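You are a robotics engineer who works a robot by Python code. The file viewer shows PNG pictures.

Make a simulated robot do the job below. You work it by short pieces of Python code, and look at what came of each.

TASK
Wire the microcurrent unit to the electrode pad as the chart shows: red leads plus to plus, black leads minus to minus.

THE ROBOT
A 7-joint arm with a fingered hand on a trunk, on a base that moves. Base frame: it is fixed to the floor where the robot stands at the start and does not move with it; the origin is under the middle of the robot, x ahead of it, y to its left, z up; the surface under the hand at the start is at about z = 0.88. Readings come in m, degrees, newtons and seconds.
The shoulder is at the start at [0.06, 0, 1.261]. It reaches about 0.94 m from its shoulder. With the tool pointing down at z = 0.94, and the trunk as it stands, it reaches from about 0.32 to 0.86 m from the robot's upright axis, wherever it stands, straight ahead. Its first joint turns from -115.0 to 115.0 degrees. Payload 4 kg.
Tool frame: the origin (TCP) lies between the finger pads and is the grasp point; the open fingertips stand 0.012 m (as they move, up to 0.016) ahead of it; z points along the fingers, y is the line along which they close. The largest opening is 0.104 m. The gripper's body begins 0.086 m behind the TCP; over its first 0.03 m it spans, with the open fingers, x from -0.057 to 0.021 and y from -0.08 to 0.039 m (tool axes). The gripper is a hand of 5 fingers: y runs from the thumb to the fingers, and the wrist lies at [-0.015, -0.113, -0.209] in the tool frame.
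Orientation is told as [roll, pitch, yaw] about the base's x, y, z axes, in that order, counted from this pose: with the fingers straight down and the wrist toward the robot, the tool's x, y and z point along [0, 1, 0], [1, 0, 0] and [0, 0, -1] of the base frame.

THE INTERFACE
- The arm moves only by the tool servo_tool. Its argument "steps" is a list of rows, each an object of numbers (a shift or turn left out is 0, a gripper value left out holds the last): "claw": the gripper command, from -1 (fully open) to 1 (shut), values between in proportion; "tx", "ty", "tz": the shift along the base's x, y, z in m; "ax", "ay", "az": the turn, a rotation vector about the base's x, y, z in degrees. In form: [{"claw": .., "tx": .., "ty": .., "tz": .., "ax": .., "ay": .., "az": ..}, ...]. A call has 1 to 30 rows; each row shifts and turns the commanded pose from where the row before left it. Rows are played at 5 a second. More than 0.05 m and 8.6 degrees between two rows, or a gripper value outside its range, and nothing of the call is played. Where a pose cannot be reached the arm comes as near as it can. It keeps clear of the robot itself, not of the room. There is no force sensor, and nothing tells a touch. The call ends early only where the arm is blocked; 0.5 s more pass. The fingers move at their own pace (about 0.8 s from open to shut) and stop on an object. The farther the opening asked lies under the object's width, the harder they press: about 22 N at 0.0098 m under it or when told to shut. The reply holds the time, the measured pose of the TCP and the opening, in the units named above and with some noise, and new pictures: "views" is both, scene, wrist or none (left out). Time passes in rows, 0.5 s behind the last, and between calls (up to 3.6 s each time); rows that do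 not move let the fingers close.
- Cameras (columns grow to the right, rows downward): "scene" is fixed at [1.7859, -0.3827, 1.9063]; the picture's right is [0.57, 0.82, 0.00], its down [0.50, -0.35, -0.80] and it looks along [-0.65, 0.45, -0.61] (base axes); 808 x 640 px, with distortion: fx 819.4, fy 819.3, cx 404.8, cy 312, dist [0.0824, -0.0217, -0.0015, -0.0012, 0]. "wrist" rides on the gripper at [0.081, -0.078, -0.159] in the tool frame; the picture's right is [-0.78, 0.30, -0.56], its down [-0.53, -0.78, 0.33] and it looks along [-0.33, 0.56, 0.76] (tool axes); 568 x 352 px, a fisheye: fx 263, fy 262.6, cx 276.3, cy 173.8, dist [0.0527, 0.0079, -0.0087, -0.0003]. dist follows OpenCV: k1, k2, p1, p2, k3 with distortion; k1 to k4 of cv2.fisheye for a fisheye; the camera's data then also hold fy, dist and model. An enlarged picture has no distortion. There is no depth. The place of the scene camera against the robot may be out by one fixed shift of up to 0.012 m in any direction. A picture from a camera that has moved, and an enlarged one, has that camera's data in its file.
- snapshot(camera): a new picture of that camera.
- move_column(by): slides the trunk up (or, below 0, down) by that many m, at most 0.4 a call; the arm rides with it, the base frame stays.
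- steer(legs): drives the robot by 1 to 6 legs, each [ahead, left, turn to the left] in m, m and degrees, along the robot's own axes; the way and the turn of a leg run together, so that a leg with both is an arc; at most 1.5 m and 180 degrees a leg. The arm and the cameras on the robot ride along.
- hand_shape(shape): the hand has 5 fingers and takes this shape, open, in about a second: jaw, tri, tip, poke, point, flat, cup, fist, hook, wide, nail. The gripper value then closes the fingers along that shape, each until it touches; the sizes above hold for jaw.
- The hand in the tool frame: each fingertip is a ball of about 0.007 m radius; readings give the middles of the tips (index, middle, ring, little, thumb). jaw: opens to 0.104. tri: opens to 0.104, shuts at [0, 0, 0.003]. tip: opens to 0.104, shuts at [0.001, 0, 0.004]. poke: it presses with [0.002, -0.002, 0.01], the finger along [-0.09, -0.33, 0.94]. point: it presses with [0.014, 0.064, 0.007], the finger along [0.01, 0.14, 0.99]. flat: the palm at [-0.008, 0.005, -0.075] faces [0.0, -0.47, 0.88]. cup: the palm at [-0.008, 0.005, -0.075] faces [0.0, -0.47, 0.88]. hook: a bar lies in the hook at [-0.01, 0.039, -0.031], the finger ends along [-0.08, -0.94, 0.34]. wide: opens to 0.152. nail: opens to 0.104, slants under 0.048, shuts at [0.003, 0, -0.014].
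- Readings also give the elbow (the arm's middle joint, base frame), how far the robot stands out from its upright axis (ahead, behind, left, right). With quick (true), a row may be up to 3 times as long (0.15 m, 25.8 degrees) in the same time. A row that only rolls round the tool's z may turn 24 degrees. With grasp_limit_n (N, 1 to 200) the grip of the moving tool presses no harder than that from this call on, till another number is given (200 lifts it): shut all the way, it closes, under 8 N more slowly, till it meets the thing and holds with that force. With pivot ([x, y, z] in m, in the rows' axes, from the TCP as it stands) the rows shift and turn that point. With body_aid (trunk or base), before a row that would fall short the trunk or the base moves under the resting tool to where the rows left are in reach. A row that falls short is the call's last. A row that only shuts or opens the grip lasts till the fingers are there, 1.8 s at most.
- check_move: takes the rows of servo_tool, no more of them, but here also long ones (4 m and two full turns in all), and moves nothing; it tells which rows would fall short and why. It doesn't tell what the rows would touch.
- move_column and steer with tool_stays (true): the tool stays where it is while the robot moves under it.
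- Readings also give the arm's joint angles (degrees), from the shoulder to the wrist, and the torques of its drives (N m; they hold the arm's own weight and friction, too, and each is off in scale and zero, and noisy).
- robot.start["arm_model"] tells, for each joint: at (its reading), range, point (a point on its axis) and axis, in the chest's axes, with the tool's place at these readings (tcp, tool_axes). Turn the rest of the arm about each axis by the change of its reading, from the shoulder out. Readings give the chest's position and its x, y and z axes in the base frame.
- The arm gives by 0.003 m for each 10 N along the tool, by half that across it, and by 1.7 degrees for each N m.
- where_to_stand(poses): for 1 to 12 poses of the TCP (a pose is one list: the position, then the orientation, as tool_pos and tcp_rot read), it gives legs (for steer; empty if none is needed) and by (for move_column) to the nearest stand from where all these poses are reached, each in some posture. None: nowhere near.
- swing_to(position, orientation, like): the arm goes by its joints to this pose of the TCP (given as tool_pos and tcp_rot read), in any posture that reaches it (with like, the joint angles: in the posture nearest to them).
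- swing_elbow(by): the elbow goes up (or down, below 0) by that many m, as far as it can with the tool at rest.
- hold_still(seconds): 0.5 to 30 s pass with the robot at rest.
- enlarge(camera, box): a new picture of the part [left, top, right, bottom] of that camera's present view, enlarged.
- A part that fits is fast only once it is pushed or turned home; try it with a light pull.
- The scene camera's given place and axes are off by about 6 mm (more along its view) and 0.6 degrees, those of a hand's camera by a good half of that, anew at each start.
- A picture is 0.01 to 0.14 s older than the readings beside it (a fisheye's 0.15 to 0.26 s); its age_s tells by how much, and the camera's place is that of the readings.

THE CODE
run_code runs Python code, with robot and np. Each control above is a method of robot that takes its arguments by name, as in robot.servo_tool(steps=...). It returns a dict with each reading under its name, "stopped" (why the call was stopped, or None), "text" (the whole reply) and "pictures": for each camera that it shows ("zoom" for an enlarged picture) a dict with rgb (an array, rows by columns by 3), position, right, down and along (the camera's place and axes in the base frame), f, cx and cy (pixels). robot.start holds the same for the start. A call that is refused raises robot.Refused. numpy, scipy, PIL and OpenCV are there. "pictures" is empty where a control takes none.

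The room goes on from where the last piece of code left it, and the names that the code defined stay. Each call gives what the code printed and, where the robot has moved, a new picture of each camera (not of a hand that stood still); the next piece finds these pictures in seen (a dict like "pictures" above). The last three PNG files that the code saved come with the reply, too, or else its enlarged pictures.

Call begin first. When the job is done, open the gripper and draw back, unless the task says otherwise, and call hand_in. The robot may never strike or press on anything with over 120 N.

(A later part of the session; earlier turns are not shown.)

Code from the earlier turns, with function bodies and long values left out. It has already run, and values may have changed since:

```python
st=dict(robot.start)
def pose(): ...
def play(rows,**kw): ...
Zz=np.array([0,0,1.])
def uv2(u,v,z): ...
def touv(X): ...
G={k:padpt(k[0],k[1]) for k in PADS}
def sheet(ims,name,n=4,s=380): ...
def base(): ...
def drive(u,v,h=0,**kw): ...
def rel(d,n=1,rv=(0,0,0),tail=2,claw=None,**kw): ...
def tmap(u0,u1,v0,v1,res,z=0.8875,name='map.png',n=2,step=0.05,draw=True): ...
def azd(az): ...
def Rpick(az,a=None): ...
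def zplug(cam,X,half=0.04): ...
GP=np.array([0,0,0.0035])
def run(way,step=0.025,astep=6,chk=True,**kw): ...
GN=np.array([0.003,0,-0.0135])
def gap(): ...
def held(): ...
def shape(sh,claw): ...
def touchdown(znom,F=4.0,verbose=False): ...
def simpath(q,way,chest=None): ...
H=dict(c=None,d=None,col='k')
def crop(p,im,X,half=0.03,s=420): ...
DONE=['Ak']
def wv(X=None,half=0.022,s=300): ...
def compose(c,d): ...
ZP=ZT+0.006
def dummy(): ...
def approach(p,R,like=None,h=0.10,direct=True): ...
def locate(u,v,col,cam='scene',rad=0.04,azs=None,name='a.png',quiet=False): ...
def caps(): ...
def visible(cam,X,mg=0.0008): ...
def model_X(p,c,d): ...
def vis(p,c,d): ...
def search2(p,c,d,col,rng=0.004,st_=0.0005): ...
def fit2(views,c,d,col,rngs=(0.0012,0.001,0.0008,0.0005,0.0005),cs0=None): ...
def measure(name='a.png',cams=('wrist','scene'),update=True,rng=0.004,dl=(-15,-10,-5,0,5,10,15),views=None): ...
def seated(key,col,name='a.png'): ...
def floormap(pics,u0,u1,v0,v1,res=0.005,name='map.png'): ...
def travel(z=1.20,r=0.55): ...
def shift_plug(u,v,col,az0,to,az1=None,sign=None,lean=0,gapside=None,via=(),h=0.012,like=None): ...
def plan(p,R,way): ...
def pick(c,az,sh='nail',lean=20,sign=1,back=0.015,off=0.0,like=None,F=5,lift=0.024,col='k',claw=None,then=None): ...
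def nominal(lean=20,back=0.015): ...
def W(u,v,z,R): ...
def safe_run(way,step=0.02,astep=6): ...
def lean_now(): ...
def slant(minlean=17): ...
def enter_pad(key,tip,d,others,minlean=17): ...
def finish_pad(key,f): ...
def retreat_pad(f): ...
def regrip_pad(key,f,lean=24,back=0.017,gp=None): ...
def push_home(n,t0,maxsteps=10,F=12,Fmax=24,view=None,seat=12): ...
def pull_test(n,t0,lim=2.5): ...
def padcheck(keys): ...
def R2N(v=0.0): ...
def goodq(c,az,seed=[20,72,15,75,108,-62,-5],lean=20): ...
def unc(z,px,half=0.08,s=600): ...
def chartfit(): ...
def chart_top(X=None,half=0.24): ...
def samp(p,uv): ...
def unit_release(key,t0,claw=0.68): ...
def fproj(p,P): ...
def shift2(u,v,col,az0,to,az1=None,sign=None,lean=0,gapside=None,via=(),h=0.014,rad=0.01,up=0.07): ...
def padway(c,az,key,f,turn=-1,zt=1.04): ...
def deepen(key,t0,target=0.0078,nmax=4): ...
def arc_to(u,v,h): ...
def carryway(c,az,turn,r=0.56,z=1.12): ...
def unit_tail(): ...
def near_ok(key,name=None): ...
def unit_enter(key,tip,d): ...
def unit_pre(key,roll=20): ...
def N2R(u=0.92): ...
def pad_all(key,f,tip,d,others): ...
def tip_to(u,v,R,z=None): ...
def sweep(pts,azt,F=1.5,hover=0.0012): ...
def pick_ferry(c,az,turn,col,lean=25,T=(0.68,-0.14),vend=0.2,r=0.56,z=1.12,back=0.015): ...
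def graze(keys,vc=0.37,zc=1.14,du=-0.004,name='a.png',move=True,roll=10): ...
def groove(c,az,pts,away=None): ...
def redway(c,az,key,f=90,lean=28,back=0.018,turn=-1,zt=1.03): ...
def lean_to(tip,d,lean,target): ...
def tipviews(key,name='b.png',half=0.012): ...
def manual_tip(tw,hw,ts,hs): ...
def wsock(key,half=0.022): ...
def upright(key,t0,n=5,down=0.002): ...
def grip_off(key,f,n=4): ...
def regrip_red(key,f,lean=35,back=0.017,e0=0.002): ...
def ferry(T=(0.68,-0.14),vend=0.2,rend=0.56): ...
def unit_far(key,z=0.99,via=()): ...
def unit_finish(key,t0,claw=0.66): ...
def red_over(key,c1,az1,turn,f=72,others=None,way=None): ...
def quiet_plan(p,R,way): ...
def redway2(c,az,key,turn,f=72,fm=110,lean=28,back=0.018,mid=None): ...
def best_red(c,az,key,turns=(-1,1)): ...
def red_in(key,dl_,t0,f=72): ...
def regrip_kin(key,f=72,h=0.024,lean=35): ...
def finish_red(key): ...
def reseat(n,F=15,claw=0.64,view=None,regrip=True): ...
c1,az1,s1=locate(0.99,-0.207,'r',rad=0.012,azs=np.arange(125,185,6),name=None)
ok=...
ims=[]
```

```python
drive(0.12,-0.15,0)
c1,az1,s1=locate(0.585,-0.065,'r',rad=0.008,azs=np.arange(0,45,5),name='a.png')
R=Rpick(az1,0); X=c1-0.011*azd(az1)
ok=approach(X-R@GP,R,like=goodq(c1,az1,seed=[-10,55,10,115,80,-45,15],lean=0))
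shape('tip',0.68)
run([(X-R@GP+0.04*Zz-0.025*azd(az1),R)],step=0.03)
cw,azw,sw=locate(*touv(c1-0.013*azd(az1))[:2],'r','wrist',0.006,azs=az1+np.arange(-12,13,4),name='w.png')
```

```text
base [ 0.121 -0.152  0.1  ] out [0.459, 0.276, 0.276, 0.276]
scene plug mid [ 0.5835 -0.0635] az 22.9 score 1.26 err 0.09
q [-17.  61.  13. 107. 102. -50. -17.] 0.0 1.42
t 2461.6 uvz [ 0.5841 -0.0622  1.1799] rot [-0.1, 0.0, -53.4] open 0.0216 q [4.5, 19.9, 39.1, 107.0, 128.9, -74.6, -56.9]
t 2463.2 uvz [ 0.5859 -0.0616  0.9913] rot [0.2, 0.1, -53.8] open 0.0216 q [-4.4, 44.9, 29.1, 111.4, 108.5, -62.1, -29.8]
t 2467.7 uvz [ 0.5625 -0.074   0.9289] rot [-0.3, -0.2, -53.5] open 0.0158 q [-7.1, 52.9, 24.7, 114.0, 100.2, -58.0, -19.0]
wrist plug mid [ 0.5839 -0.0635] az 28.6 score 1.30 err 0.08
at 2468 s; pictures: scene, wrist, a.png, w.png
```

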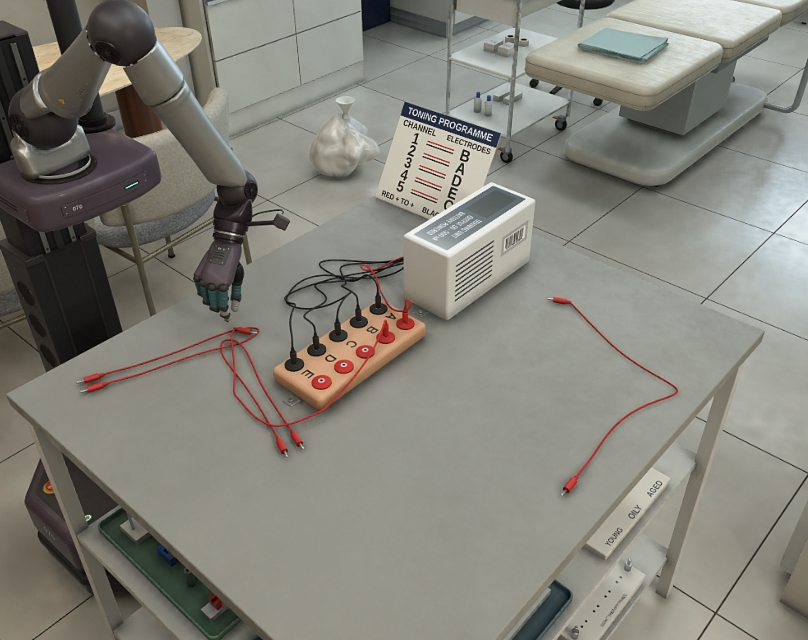

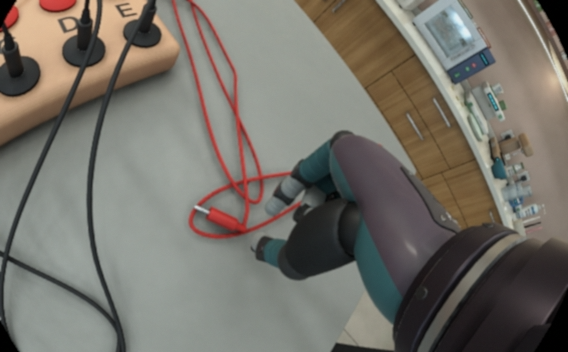

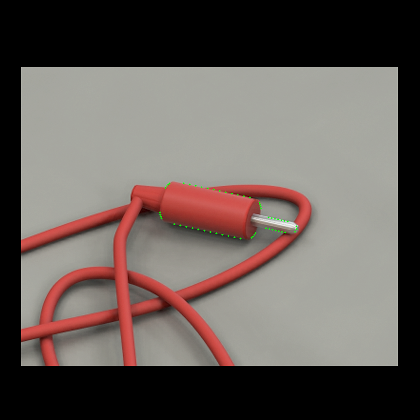

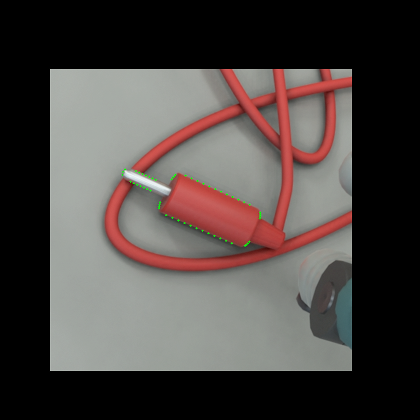

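```python
az=27; c=(c1+cw)/2; R=Rpick(az,0); X=c-0.008*azd(az)
f=np.array(st['fingertips']); gq=(f[0]+f[4])/2; gq[2]=GP[2]; print(f[[0,4]])
p=X-R@gq+0.001*azd(az-90)
run([(p+0.03*Zz,R),(p+0.016*Zz,R)],step=0.015,chk=False)
touchdown(0.8935,F=2.2)
play([{'claw':1.0},{},{}],grasp_limit_n=5); rel(0.016*Zz,3); print(gap())
H['g']=GP.copy()
if held():
    way=[(uv2(0.60,-0.13,0.915)-Rpick(-10,0)@GP,Rpick(-10,0)),(uv2(0.63,-0.26,0.91)-Rpick(-70,0)@GP,Rpick(-70,0)),(uv2(0.645,-0.33,0.90)-Rpick(-75,0)@GP,Rpick(-75,0))]
    if safe_run(way,step=0.015):
        rel((0.8945-st['tool_pos'][2])*Zz,2); play([{'claw':0.6},{},{}]); rel(0.12*Zz,4)
```

```text
[[-0.0007  0.0151  0.0033]
 [-0.0002 -0.0155  0.0024]]
t 2469.2 uvz [ 0.5895 -0.0631  0.9069] rot [0.0, 0.0, -49.6] open 0.0158 q [-8.1, 57.3, 23.3, 108.7, 96.7, -56.8, -21.5]
touch [(0.8959, np.float64(-0.9)), (0.8945, np.float64(-1.2)), (0.8949, np.float64(2.5))]
0.0184
t 2482.4 uvz [ 0.6448 -0.3282  0.9026] rot [0.2, -0.2, -151.6] open 0.0 q [24.9, 73.7, 22.2, 62.8, 143.0, -84.9, -9.6]
at 2487 s; pictures: scene, wrist
```

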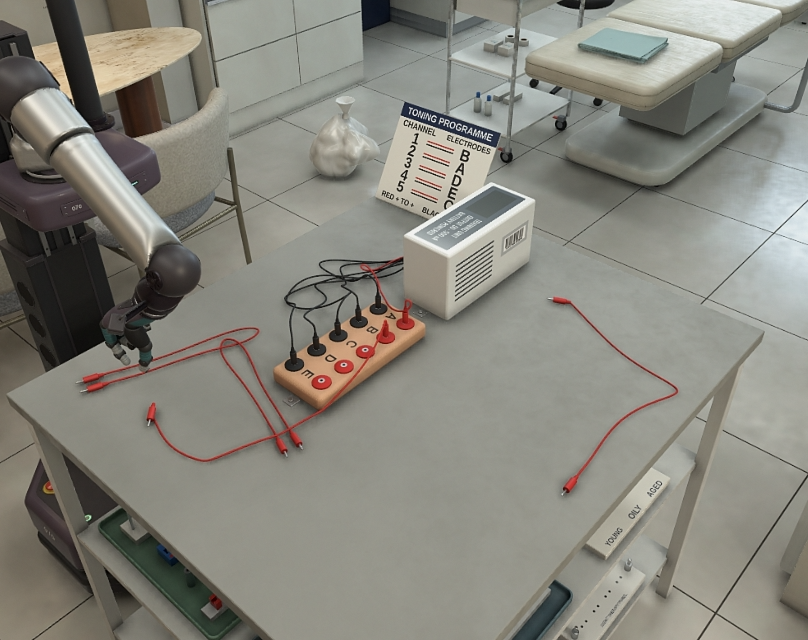

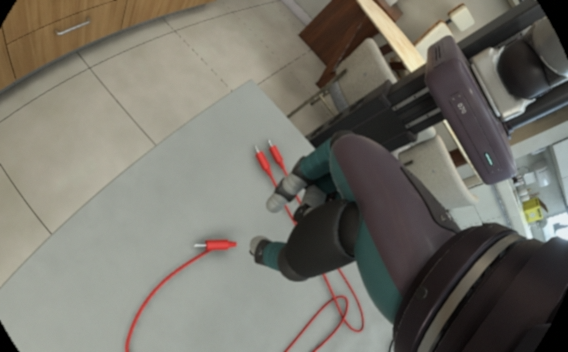

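```python
travel(r=0.42); drive(0.11,-0.28,0)
c1,az1,s1=locate(0.622,-0.308,'r',rad=0.025,azs=np.arange(-90,0,6),name='a.png')
tmap(0.52,0.80,-0.42,-0.18,0.0004,n=1,step=0.02)
```

```text
t 2493.0 uvz [ 0.54   -0.1501  1.2007] rot [0.0, 0.1, 13.6] open 0.022 q [5.7, -8.9, 1.8, 130.0, 6.6, 22.3, -8.9]
base [ 0.111 -0.282  0.5  ] out [0.463, 0.276, 0.276, 0.276]
scene plug mid [ 0.6402 -0.3199] az -43.7 score 1.20 err 0.06
at 2495 s; pictures: scene, wrist, a.png, map.png
```

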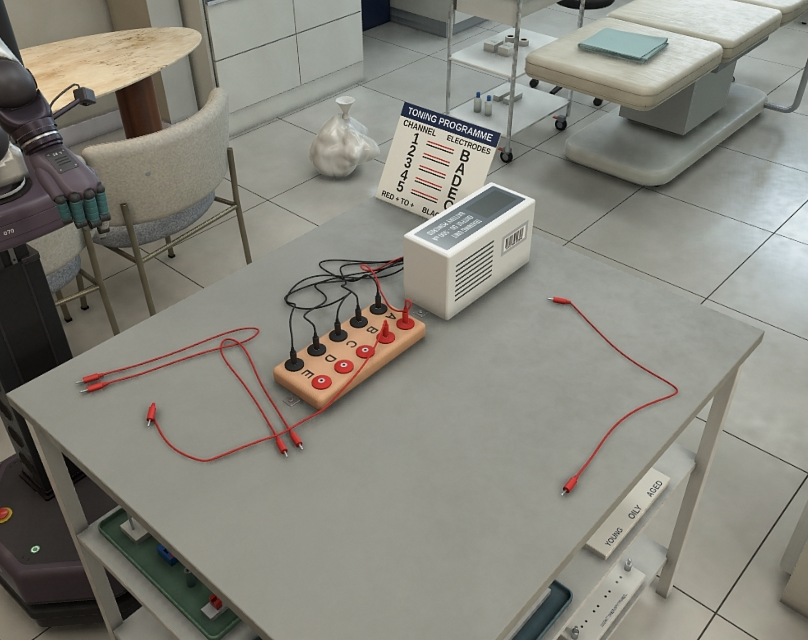

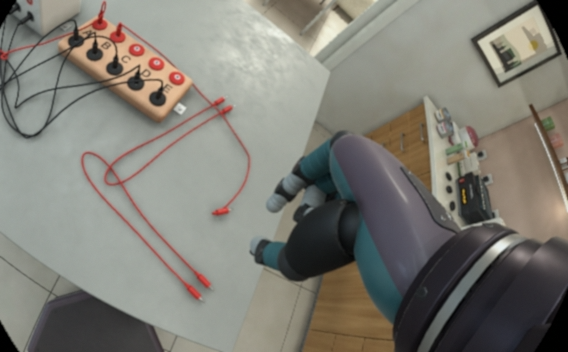

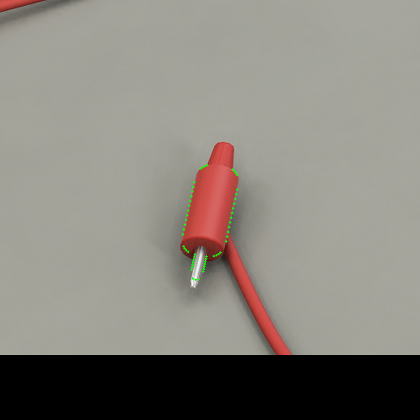

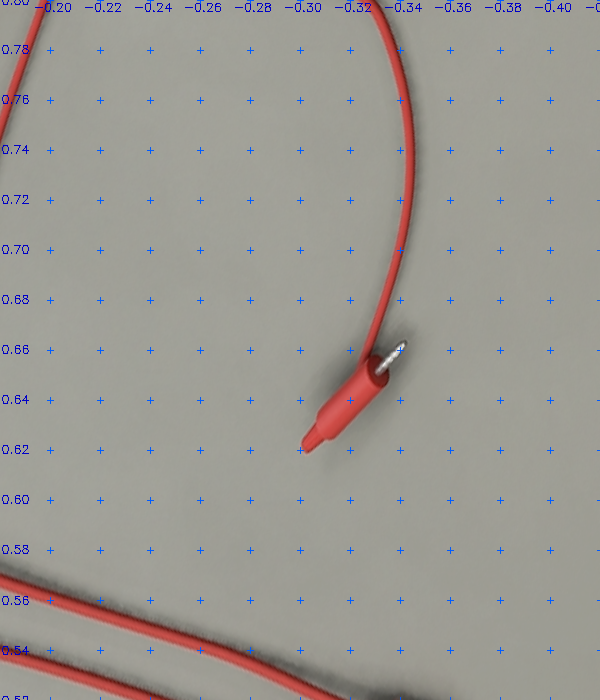

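```python
sweep([(0.77,-0.29),(0.83,-0.32),(0.885,-0.345)],90,hover=0.0003)
travel(r=0.42)
tmap(0.56,0.98,-0.44,0.0,0.0006,n=2,step=0.04)
```

```text
t 2498.4 uvz [ 0.7707 -0.2911  0.9897] rot [0.0, 0.2, 13.7] open 0.022 q [6.2, 49.5, 3.5, 91.5, 3.2, 2.3, -7.8]
t 2502.5 uvz [ 0.7699 -0.2916  0.9141] rot [-0.1, -0.2, 13.3] open 0.0 q [6.1, 59.8, 3.7, 89.0, 2.9, -6.0, -7.8]
touch [(0.8928, np.float64(-0.1)), (0.8926, np.float64(2.1))]
t 2509.6 uvz [ 0.8844 -0.3433  0.8925] rot [0.1, 0.4, 14.0] open 0.0 q [11.6, 76.2, 7.8, 54.6, -0.6, 13.2, -11.7]
t 2516.2 uvz [ 0.5291 -0.2792  1.2007] rot [-0.2, 0.2, 13.9] open 0.0 q [4.4, -8.6, 0.8, 129.7, 5.8, 22.3, -8.5]
at 2516 s; pictures: scene, wrist, map.png
```

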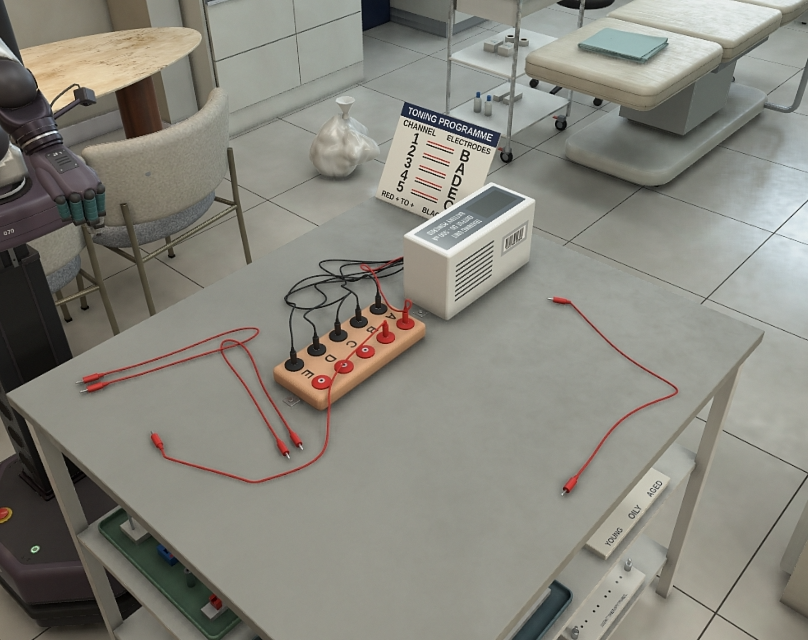

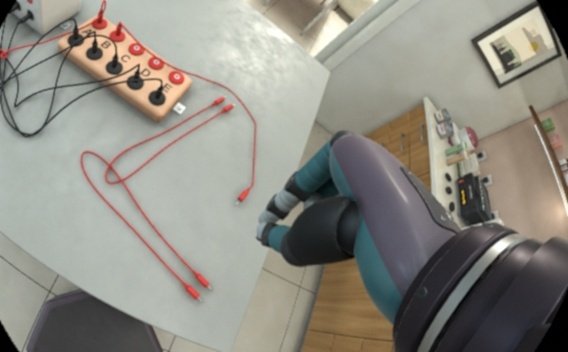

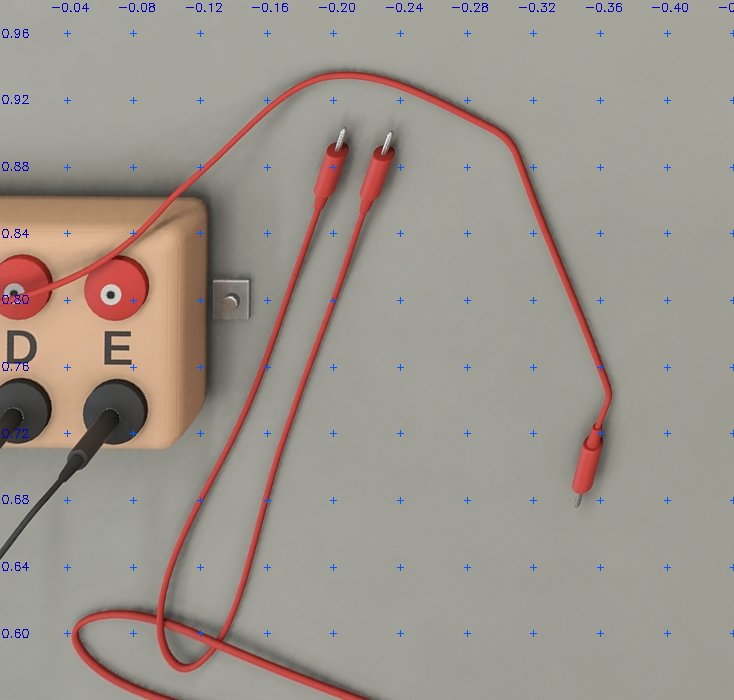

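```python
import inspect
print(DONE)
print(base())
p=robot.snapshot(camera='scene')
from PIL import Image
Image.fromarray(p['pictures']['scene']['rgb']).save('a.png')
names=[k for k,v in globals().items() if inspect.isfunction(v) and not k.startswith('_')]
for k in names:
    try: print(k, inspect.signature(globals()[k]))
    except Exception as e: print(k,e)
```

```text
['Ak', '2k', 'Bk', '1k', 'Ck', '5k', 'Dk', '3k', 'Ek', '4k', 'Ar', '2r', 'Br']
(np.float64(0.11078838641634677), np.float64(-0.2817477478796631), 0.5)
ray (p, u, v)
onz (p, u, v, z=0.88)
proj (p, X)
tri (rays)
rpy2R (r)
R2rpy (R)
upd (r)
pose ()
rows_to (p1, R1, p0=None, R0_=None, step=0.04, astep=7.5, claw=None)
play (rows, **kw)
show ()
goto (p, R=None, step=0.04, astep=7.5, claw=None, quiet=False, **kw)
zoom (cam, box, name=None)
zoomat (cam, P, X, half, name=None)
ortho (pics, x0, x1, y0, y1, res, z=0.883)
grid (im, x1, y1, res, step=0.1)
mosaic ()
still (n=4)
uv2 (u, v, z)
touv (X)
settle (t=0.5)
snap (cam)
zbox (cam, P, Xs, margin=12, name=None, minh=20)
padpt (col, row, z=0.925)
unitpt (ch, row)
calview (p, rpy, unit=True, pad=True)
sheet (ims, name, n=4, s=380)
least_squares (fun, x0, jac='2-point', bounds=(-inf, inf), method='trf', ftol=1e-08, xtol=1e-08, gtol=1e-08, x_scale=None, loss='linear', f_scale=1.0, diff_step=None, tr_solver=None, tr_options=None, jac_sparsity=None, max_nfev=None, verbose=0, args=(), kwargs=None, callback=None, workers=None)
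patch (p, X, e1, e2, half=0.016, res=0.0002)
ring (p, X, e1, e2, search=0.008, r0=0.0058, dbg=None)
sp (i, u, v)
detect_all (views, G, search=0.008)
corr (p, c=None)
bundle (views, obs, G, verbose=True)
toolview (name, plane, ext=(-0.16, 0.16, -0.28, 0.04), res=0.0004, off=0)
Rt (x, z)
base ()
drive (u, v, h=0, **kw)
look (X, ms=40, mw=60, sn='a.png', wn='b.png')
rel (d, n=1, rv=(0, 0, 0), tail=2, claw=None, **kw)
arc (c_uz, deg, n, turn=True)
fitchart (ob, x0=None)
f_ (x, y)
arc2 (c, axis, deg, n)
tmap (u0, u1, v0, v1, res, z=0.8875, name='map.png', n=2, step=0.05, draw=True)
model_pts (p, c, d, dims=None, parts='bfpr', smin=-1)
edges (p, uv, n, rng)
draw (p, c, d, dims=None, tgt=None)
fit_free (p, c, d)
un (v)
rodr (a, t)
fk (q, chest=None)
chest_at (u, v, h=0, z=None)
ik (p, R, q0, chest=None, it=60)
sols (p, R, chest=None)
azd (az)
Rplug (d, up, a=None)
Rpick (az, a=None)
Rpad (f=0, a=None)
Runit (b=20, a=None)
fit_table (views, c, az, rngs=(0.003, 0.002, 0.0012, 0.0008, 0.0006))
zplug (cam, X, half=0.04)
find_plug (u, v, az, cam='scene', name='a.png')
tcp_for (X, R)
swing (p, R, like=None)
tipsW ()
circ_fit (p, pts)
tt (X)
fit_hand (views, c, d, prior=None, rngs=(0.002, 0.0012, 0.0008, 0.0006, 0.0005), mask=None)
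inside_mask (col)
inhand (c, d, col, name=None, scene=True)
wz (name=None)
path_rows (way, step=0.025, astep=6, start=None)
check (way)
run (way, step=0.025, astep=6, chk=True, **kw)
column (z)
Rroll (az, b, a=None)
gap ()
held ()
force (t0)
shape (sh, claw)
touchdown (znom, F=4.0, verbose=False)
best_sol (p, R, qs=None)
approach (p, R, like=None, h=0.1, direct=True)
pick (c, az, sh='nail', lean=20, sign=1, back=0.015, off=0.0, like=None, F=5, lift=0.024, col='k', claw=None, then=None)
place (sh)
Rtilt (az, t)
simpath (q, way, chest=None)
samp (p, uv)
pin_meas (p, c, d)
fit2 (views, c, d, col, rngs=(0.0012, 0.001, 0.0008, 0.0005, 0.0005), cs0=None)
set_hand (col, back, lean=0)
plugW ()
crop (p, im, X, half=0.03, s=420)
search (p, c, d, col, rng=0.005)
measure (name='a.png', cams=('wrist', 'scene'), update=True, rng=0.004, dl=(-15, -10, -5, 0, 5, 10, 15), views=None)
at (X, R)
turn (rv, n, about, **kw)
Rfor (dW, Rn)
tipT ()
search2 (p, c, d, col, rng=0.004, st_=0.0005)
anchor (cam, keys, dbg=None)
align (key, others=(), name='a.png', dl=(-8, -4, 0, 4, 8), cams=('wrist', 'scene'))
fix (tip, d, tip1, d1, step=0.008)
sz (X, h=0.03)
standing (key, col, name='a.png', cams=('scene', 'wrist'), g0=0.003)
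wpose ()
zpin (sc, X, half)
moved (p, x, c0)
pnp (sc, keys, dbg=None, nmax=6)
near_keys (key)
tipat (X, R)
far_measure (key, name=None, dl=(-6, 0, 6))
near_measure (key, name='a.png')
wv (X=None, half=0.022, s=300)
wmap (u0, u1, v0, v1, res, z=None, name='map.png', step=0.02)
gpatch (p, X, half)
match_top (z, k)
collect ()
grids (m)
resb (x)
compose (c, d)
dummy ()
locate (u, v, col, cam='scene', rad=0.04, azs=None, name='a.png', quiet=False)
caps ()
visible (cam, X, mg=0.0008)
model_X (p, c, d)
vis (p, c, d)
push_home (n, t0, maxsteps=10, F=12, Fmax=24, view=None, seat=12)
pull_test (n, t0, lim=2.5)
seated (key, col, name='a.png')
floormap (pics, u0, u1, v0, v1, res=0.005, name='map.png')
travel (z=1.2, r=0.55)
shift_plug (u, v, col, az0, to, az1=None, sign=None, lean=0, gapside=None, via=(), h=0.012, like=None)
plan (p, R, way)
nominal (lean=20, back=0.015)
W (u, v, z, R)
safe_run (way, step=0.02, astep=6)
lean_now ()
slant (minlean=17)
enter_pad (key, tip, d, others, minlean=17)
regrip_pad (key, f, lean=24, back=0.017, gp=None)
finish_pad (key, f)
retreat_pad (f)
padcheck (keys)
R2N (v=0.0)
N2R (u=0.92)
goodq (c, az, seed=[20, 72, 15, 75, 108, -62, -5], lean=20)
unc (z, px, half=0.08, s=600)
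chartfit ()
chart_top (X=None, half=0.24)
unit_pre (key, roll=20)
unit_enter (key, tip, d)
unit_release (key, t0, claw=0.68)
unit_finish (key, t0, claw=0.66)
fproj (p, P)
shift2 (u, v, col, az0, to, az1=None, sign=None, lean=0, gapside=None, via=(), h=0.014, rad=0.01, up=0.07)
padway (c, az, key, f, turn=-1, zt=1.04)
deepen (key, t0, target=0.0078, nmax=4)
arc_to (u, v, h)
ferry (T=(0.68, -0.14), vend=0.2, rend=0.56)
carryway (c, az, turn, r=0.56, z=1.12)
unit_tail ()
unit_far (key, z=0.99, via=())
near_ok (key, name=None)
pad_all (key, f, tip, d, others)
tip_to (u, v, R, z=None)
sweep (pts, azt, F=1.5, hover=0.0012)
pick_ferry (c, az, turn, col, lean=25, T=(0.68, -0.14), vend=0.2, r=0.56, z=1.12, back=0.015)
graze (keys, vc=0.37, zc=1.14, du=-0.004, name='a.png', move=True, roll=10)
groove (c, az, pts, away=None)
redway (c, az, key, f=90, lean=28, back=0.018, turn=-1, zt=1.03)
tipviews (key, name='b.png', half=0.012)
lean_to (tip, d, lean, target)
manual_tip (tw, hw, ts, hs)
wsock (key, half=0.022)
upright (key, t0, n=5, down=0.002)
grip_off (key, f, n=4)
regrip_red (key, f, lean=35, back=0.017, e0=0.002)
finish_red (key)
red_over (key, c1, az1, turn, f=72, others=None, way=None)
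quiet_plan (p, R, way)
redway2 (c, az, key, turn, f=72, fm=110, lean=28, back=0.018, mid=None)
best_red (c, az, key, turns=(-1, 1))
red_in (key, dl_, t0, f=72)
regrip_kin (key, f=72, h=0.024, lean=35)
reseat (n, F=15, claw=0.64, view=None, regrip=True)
at 2516 s; pictures: a.png
```

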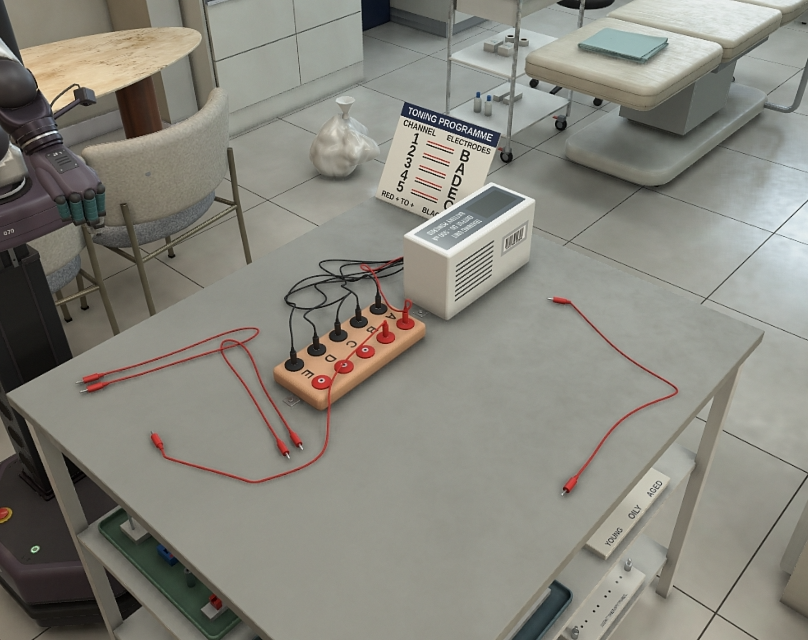

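```python
tmap(0.40,1.05,-0.46,0.2,0.001)
```

```text
at 2516 s; pictures: map.png
```

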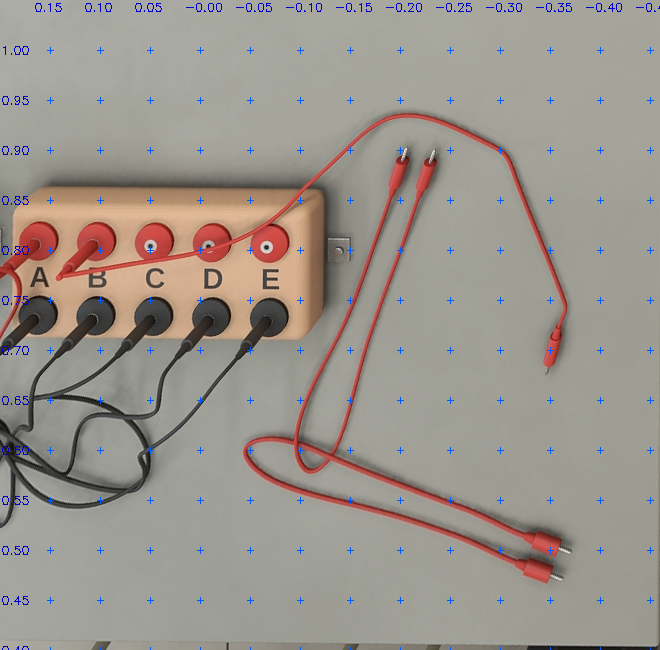

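```python
c,az,s=locate(0.702,-0.353,'r',rad=0.02,azs=np.arange(140,200,4))
nominal()
u0,v0=touv(c-0.015*azd(az))[:2]
def way_r1(az,u0,v0):
    return [W(u0,v0,0.97,Rpick(az,20)),W(0.72,-0.32,1.12,Rpick(az-40,20)),W(0.73,-0.29,1.22,Rpick(az-85,20)),W(0.72,-0.26,1.27,Rpick(az-130,20)),W(0.70,-0.22,1.31,Rpick(0,20))]
way=way_r1(az%360,u0,v0)
Rk=Rpick(az,25)
ql=plan(c-0.015*azd(az)-Rk@GN,Rk,way+unit_tail())
print(ql, st['chest position'] if 'chest position' in st else [k for k in st])
```

```text
scene plug mid [ 0.7014 -0.352 ] az 165.1 score 1.30 err 0.08
plan 24 [ 27.  90.  24.  37.  11.  81. -92.] [-56.  80. -49.  71.  16.  46. 125.] 37 0.0 1.3
plan -622 [  10.   91.  -30.   37. -114.  -92.   74.] [ -60.  113. -105.   70.  -96.  -75.  172.] 0 0.604 1.11
[ 27.2482  89.5054  23.666   37.4403  10.8443  80.7969 -91.798 ] [0.1728, -0.2447, 1.2455]
at 2516 s; pictures: a.png
```

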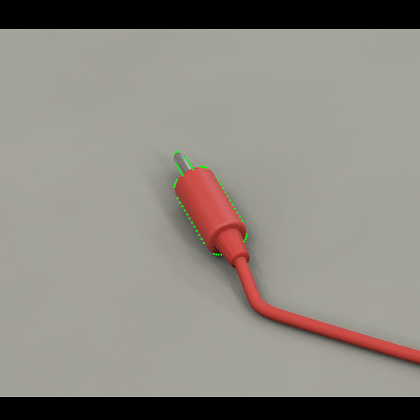

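```python
ok=pick(c,az,like=ql,col='r',lean=25,back=0.015); print(ok, st['joint angles'])
Image.fromarray(np.array(wv())).save('b.png')
```

```text
t 2520.5 uvz [ 0.7016 -0.3518  1.1789] rot [25.3, 0.1, 88.6] open 0.0 q [29.0, 58.1, 24.5, 46.1, 18.1, 98.9, -78.2]
t 2522.4 uvz [ 0.6999 -0.3525  0.9771] rot [24.7, -0.1, 88.6] open 0.0 q [28.7, 74.8, 22.4, 49.1, 14.5, 82.4, -89.4]
t 2527.0 uvz [ 0.7233 -0.3568  0.9158] rot [24.9, 0.0, 88.6] open 0.0215 q [25.5, 87.2, 21.8, 33.0, 13.6, 86.2, -89.8]
nothing of that colour
wrist plug mid [ 0.7008 -0.3514] az 165.4 score 1.22 err 0.05
t 2528.5 uvz [ 0.7015 -0.3504  0.8891] rot [25.0, -0.1, 88.7] open 0.0215 q [27.1, 86.2, 21.7, 41.2, 13.4, 80.1, -92.3]
touch [(0.8743, np.float64(0.1)), (0.8754, np.float64(0.1)), (0.8749, np.float64(2.6)), (0.8754, np.float64(4.7))]
gap 0.0219 0.0227 open 0.0068
True [27.3, 85.3, 21.8, 41.7, 13.3, 80.3, -92.0]
at 2536 s; pictures: scene, wrist, w.png, b.png
```

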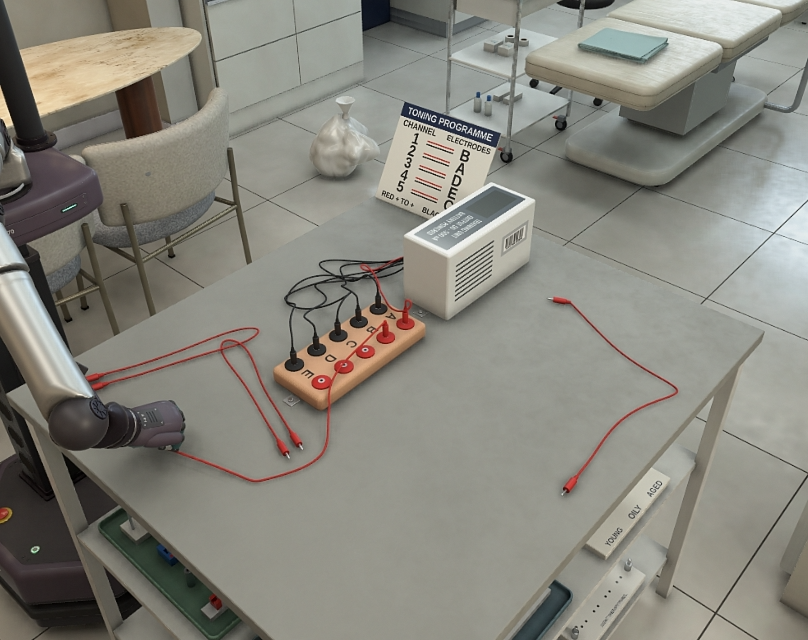

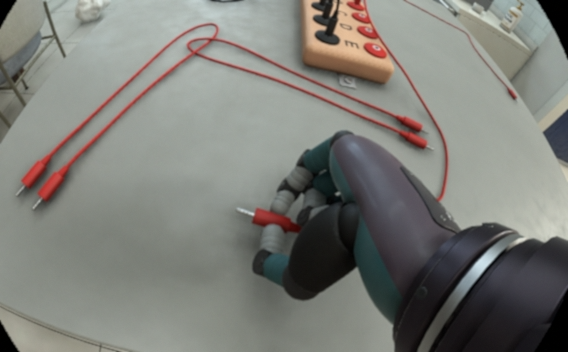

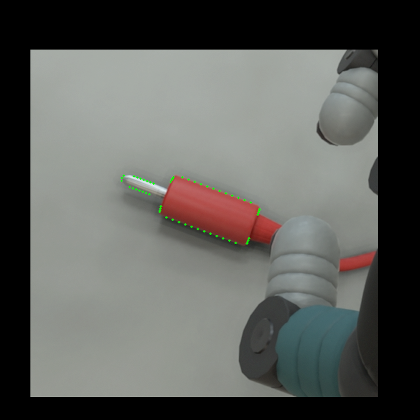

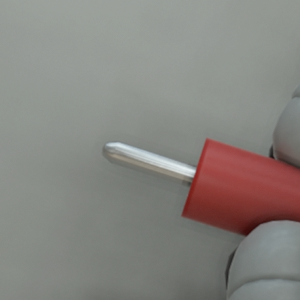

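```python
az=165.4
way=[W(0.712,-0.352,0.97,Rpick(az,20)),W(0.76,-0.34,1.12,Rpick(az-40,20)),W(0.78,-0.30,1.22,Rpick(az-85,20))]
print(simpath(np.array(st['joint angles']),way+[W(0.74,-0.26,1.28,Rpick(az-130,20)),W(0.70,-0.22,1.31,Rpick(0,20))]+unit_tail()))
ok=safe_run(way); print(ok,gap())
```

```text
(array([-56.,  80., -49.,  72.,  16.,  46., 125.]), 37, np.float64(0.0), np.float64(1.31))
t 2542.4 uvz [ 0.7847 -0.2992  1.2062] rot [20.2, 0.5, 4.3] open 0.0062 q [14.8, 30.6, 6.1, 84.5, 27.8, 30.2, -14.0]
True 0.022699999999999998
at 2542 s; pictures: scene, wrist
```

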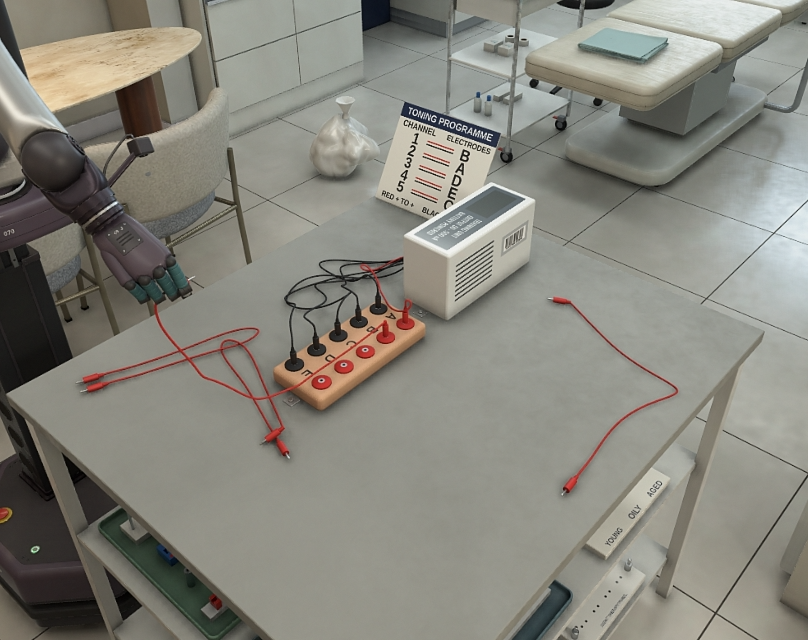

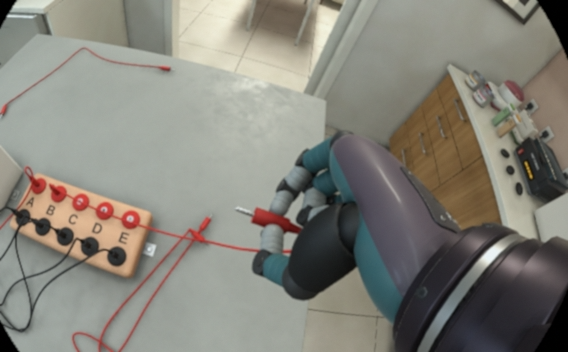

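```python
way=[W(0.75,-0.26,1.29,Rpick(az-130,20)),W(0.72,-0.22,1.33,Rpick(0,20))]
ok=safe_run(way); print(ok,gap())
if ok:
    r=arc_to(0.10,-0.14,0); print(base(),touv(pose()[0]),gap())
    ok=safe_run([W(0.715,-0.08,1.39,Rpick(0,20))])
    r=arc_to(0.095,0.08,0); print(base(),touv(pose()[0]),gap())
```

```text
t 2548.8 uvz [ 0.72   -0.2233  1.3172] rot [20.1, 0.1, -76.7] open 0.0064 q [-55.3, 35.0, -58.6, 74.2, -10.0, 71.4, 105.1]
True 0.0225
(np.float64(0.0994183296582602), np.float64(-0.137199583556079), -0.40000000000000036) [ 0.7125 -0.0901  1.3169] 0.0225
t 2552.1 uvz [ 0.7155 -0.083   1.3753] rot [19.8, 0.1, -76.4] open 0.0064 q [-52.6, 34.0, -58.2, 64.2, -9.7, 79.7, 100.4]
(np.float64(0.09430033719173793), np.float64(0.08051053599079146), 0.0) [0.7124 0.1405 1.3765] 0.0225
at 2554 s; pictures: scene, wrist
```

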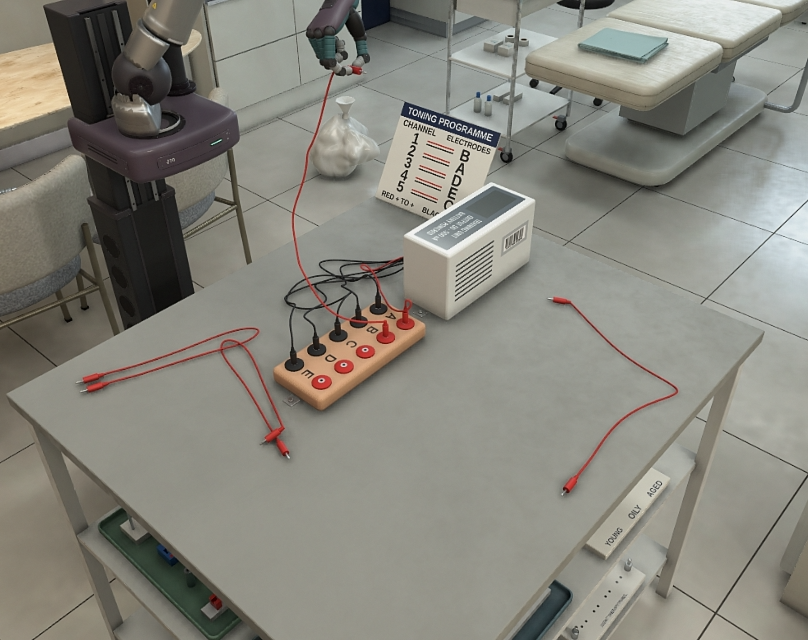

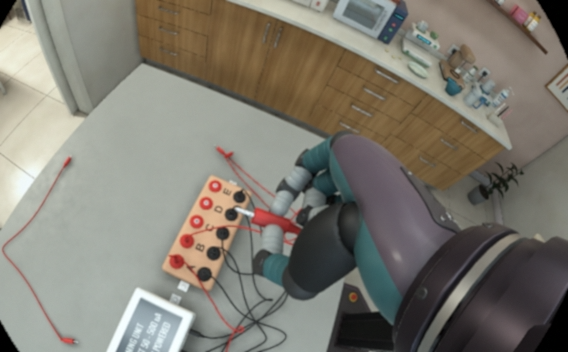

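```python
r=arc_to(0.09,0.26,0); print(base(),touv(pose()[0]),gap())
ok=safe_run([W(0.65,0.41,1.26,Rpick(0,20))]); print(ok,gap())
```

```text
(np.float64(0.09705586067682064), np.float64(0.26033585982012075), -0.5) [0.7085 0.3157 1.3767] 0.0225
t 2559.2 uvz [0.6531 0.4074 1.2466] rot [19.7, 0.1, -76.6] open 0.0064 q [-69.3, 38.2, -57.4, 83.0, -10.1, 70.1, 119.1]
True 0.0225
at 2559 s; pictures: scene, wrist
```

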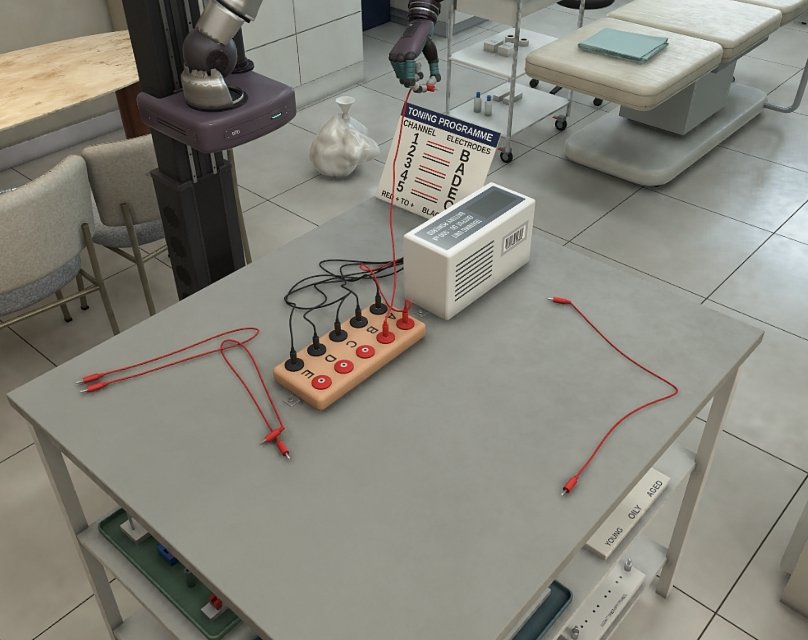

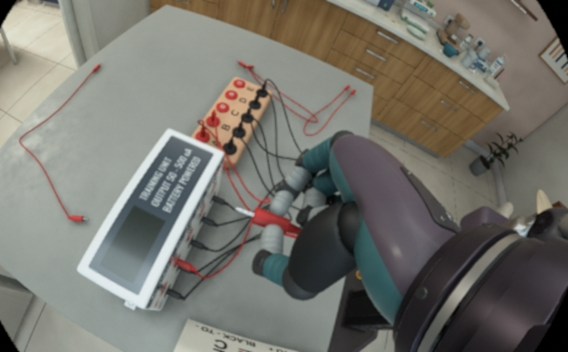

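```python
ok=unit_far('1r',via=[(0.61,0.40,1.15),(0.59,0.36,1.04)]); print(ok,gap())
```

```text
t 2564.9 uvz [0.5881 0.3192 0.9781] rot [20.4, 19.8, -76.5] open 0.0064 q [-47.3, 45.8, -36.4, 117.5, 8.5, 13.8, 113.5]
front [18.  -5.9 -7.1] lean 18.6 side -4.1 back 16.4 off [-0.5 -1.1  1.2] skew 1.5 ['25/32+7', '27/28+7'] gap 0.0225
   pnp 1r 3r 4r 5r rot [0.05 0.03 0.06] shift [-2.  -0.2 -0.6] res 0.03
   dist 187.4 skew 0.1 front [18.  -5.9 -7.1]
[0.6145 0.3209 0.9924] [0.9969 0.0568 0.0538]
True 0.0225
at 2565 s; pictures: scene, wrist, c.png
```

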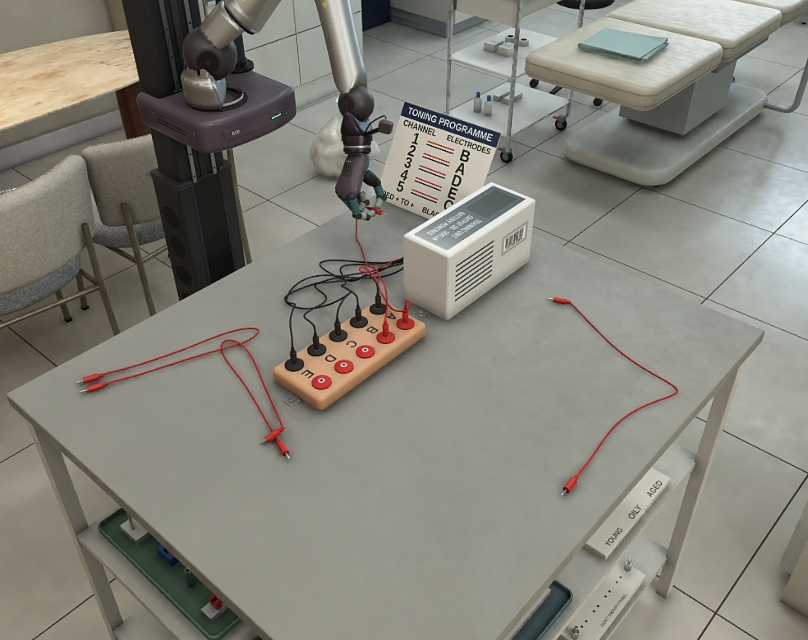

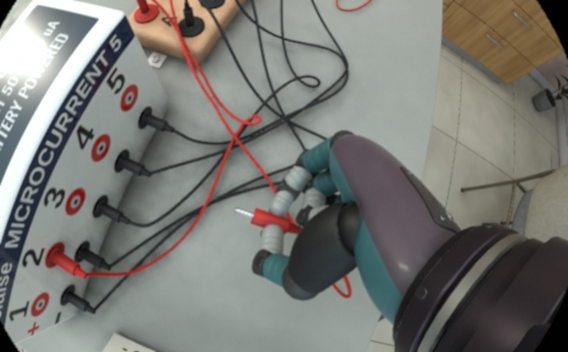

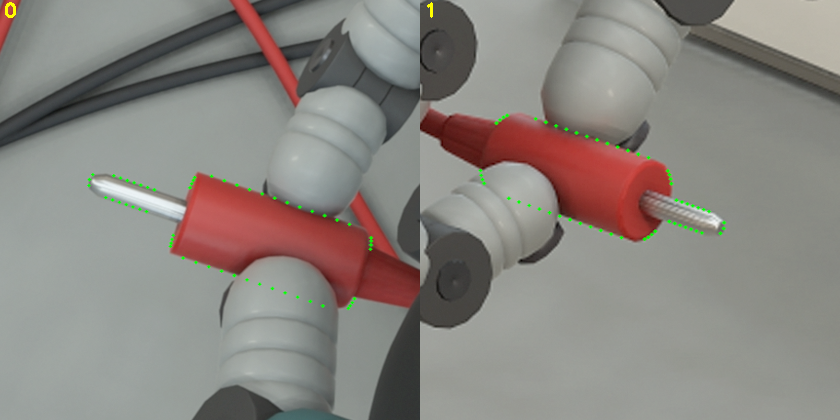

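```python
tip,d=unit_pre('1r',roll=4); print(None if tip is None else (touv(tip-G['1r'])*1000, touv(d)), gap())
```

```text
t 2570.1 uvz [0.6707 0.4695 0.9556] rot [20.0, 4.2, -80.6] open 0.0064 q [-62.1, 70.6, -44.0, 77.3, 6.7, 51.7, 136.2]
   pnp 1r 3r 4r 5r rot [-0.    0.01  0.08] shift [-1.8  0.3 -1. ] res 0.03
   tip-socket uvz mm [-49.1  -1.9  -0.4] axis [ 0.999 -0.018  0.036] ['31/32+6'] gap 0.0225
   pnp 1r 3r 4r 5r rot [ 0.01  0.   -0.01] shift [-1.6 -0.1 -0.2] res 0.07
   tip-socket uvz mm [-37.3  -0.2  -0.1] axis [ 0.999 -0.018  0.033] ['31/32+2'] gap 0.0225
(array([-37.2526,  -0.1876,  -0.124 ]), array([ 0.9993, -0.018 ,  0.0334])) 0.0225
at 2571 s; pictures: scene, wrist, b.png
```

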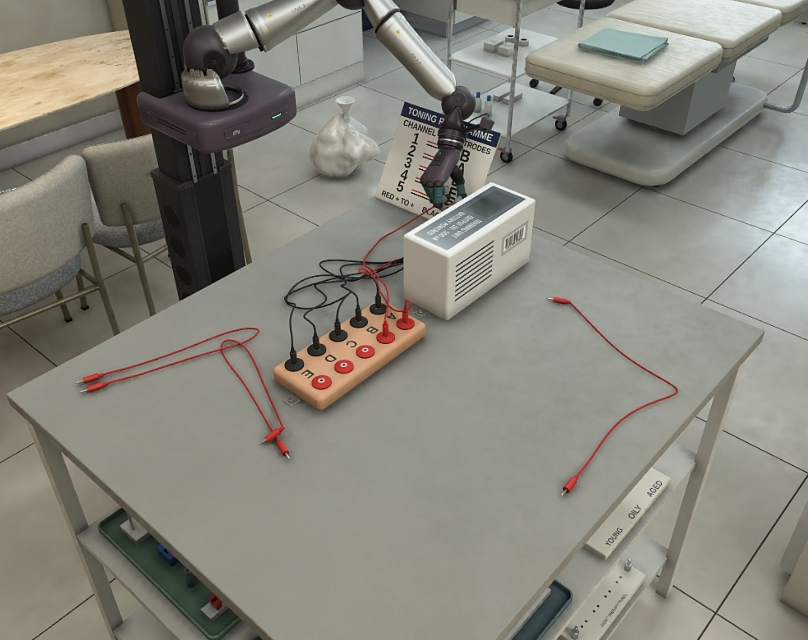

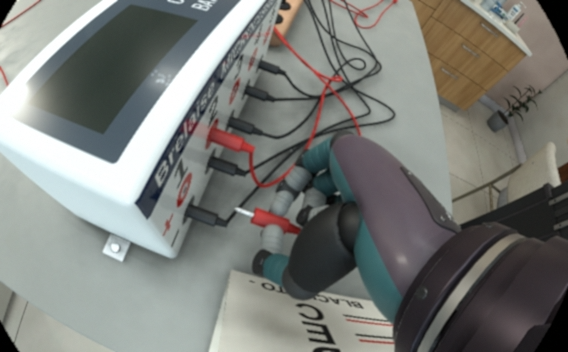

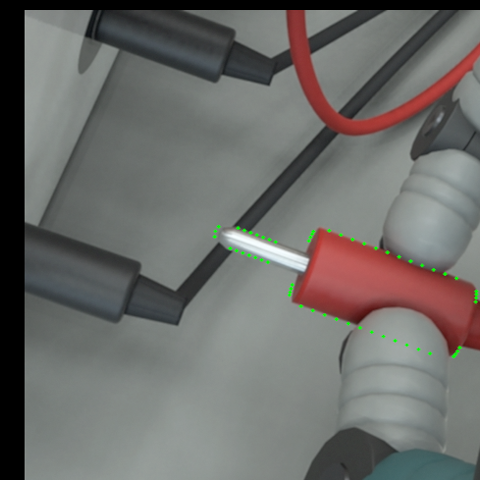

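```python
t0=unit_enter('1r',tip,d); print(gap())
```

```text
pnp 1r 3r 4r rot [-0.06 -0.01  0.04] shift [-1.9  0.5 -0.4] res 0.03
   tip-socket uvz mm [-33.7   1.   -0.1] axis [ 0.999 -0.018  0.034] ['31/33+1'] gap 0.0225
   pnp 3r rot [ 0.01  0.01 -0.01] shift [-2.1  1.  -1.1] res 0.00
   tip-socket uvz mm [-30.1  -0.3   0.4] axis [ 0.999 -0.021  0.034] ['29/30+0'] gap 0.0225
   pnp 3r rot [ 0.   -0.   -0.02] shift [-1.7  0.1 -0.1] res 0.00
   tip-socket uvz mm [-24.4   0.3   0.4] axis [ 0.999 -0.012  0.031] ['30/33+1'] gap 0.0225
   pnp: no rings
   tip-socket uvz mm [-15.3  -1.    0.5] axis [ 0.999 -0.013  0.032] ['30/32+7'] gap 0.0225
[(-1.5, [0.2, 0.2, -0.3], 22.5), (0.0, [0.3, 0.4, -0.3], 22.5), (1.5, [-0.5, 0.4, -0.2], 22.5), (3.0, [-1.4, -0.3, -0.6], 22.5), (4.5, [-2.7, 0.1, 0.1], 22.5), (6.0, [-2.3, 0.9, -0.4], 21.3), (7.5, [-3.6, 0.7, 0.2], 21.3)]
0.0213
at 2581 s; pictures: scene, wrist, a.png
```

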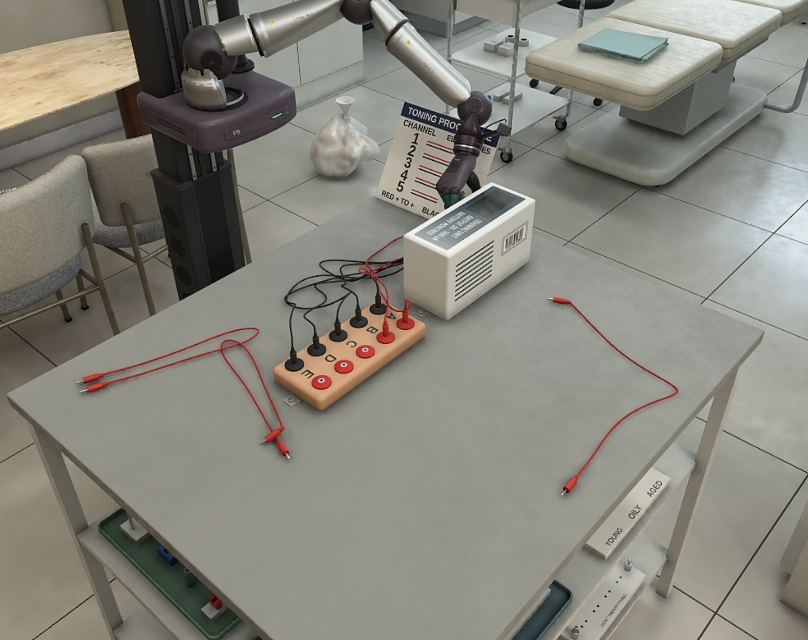

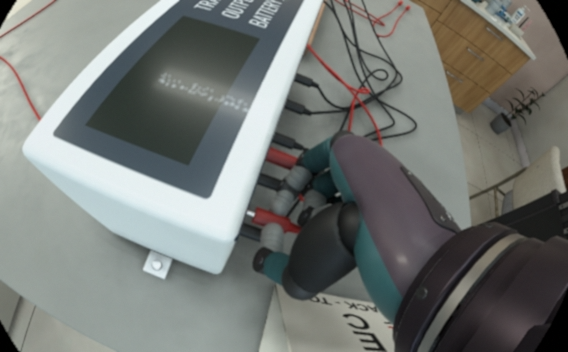

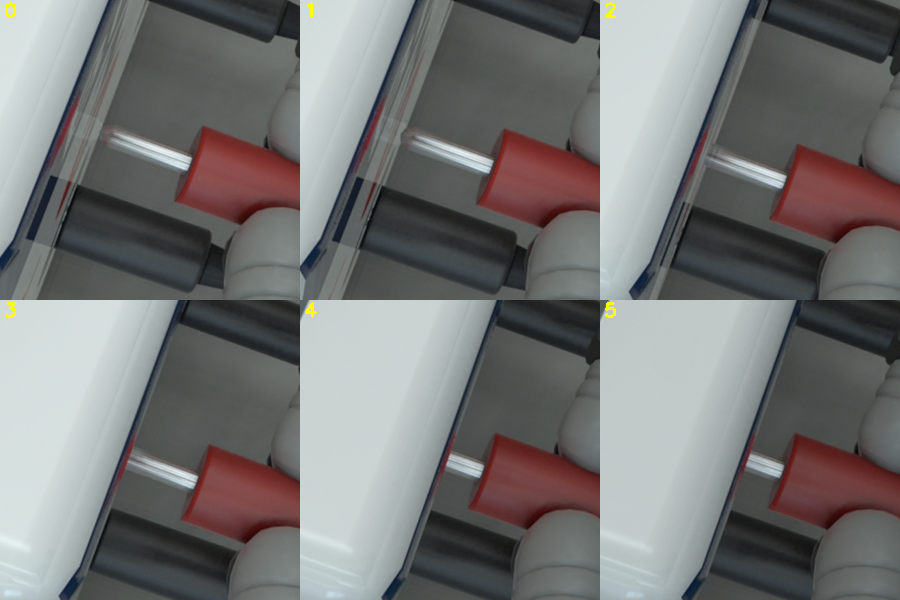

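```python
print(unit_finish('1r',t0,claw=0.68)); print(DONE)
```

```text
push [(-0.2, 5.4, 20.6), (1.6, 6.6, 20.6), (1.5, 12.3, 21.1), (3.4, 14.4, 21.9), (6.9, 8.6, 20.1), 'snap', (7.6, 11.0, 20.1), (7.9, 12.1, 20.1), (8.1, 12.0, 20.1), (12.3, 10.7, 19.7), (12.4, 11.8, 19.7), (12.8, 14.1, 19.7), (12.3, 15.8, 19.6)]
[-15.8   0.9   4. ]
pull [(-0.1, 12.2), (-0.5, 8.8), (-1.1, 4.8), (-1.6, 1.0), (-0.6, -0.9), (-0.9, -2.0), (-2.0, -5.0)] gap 0.0211
   pnp 3r 4r 5r rot [-0.04 -0.01 -0.04] shift [-2.1  0.1  0.5] res 0.01
1r shoulder gap -0.1 mm miss 0.1 ['28/40+0']
(np.True_, -0.05350759220747805)
['Ak', '2k', 'Bk', '1k', 'Ck', '5k', 'Dk', '3k', 'Ek', '4k', 'Ar', '2r', 'Br', '1r']
at 2599 s; pictures: scene, wrist, b.png, a.png
```

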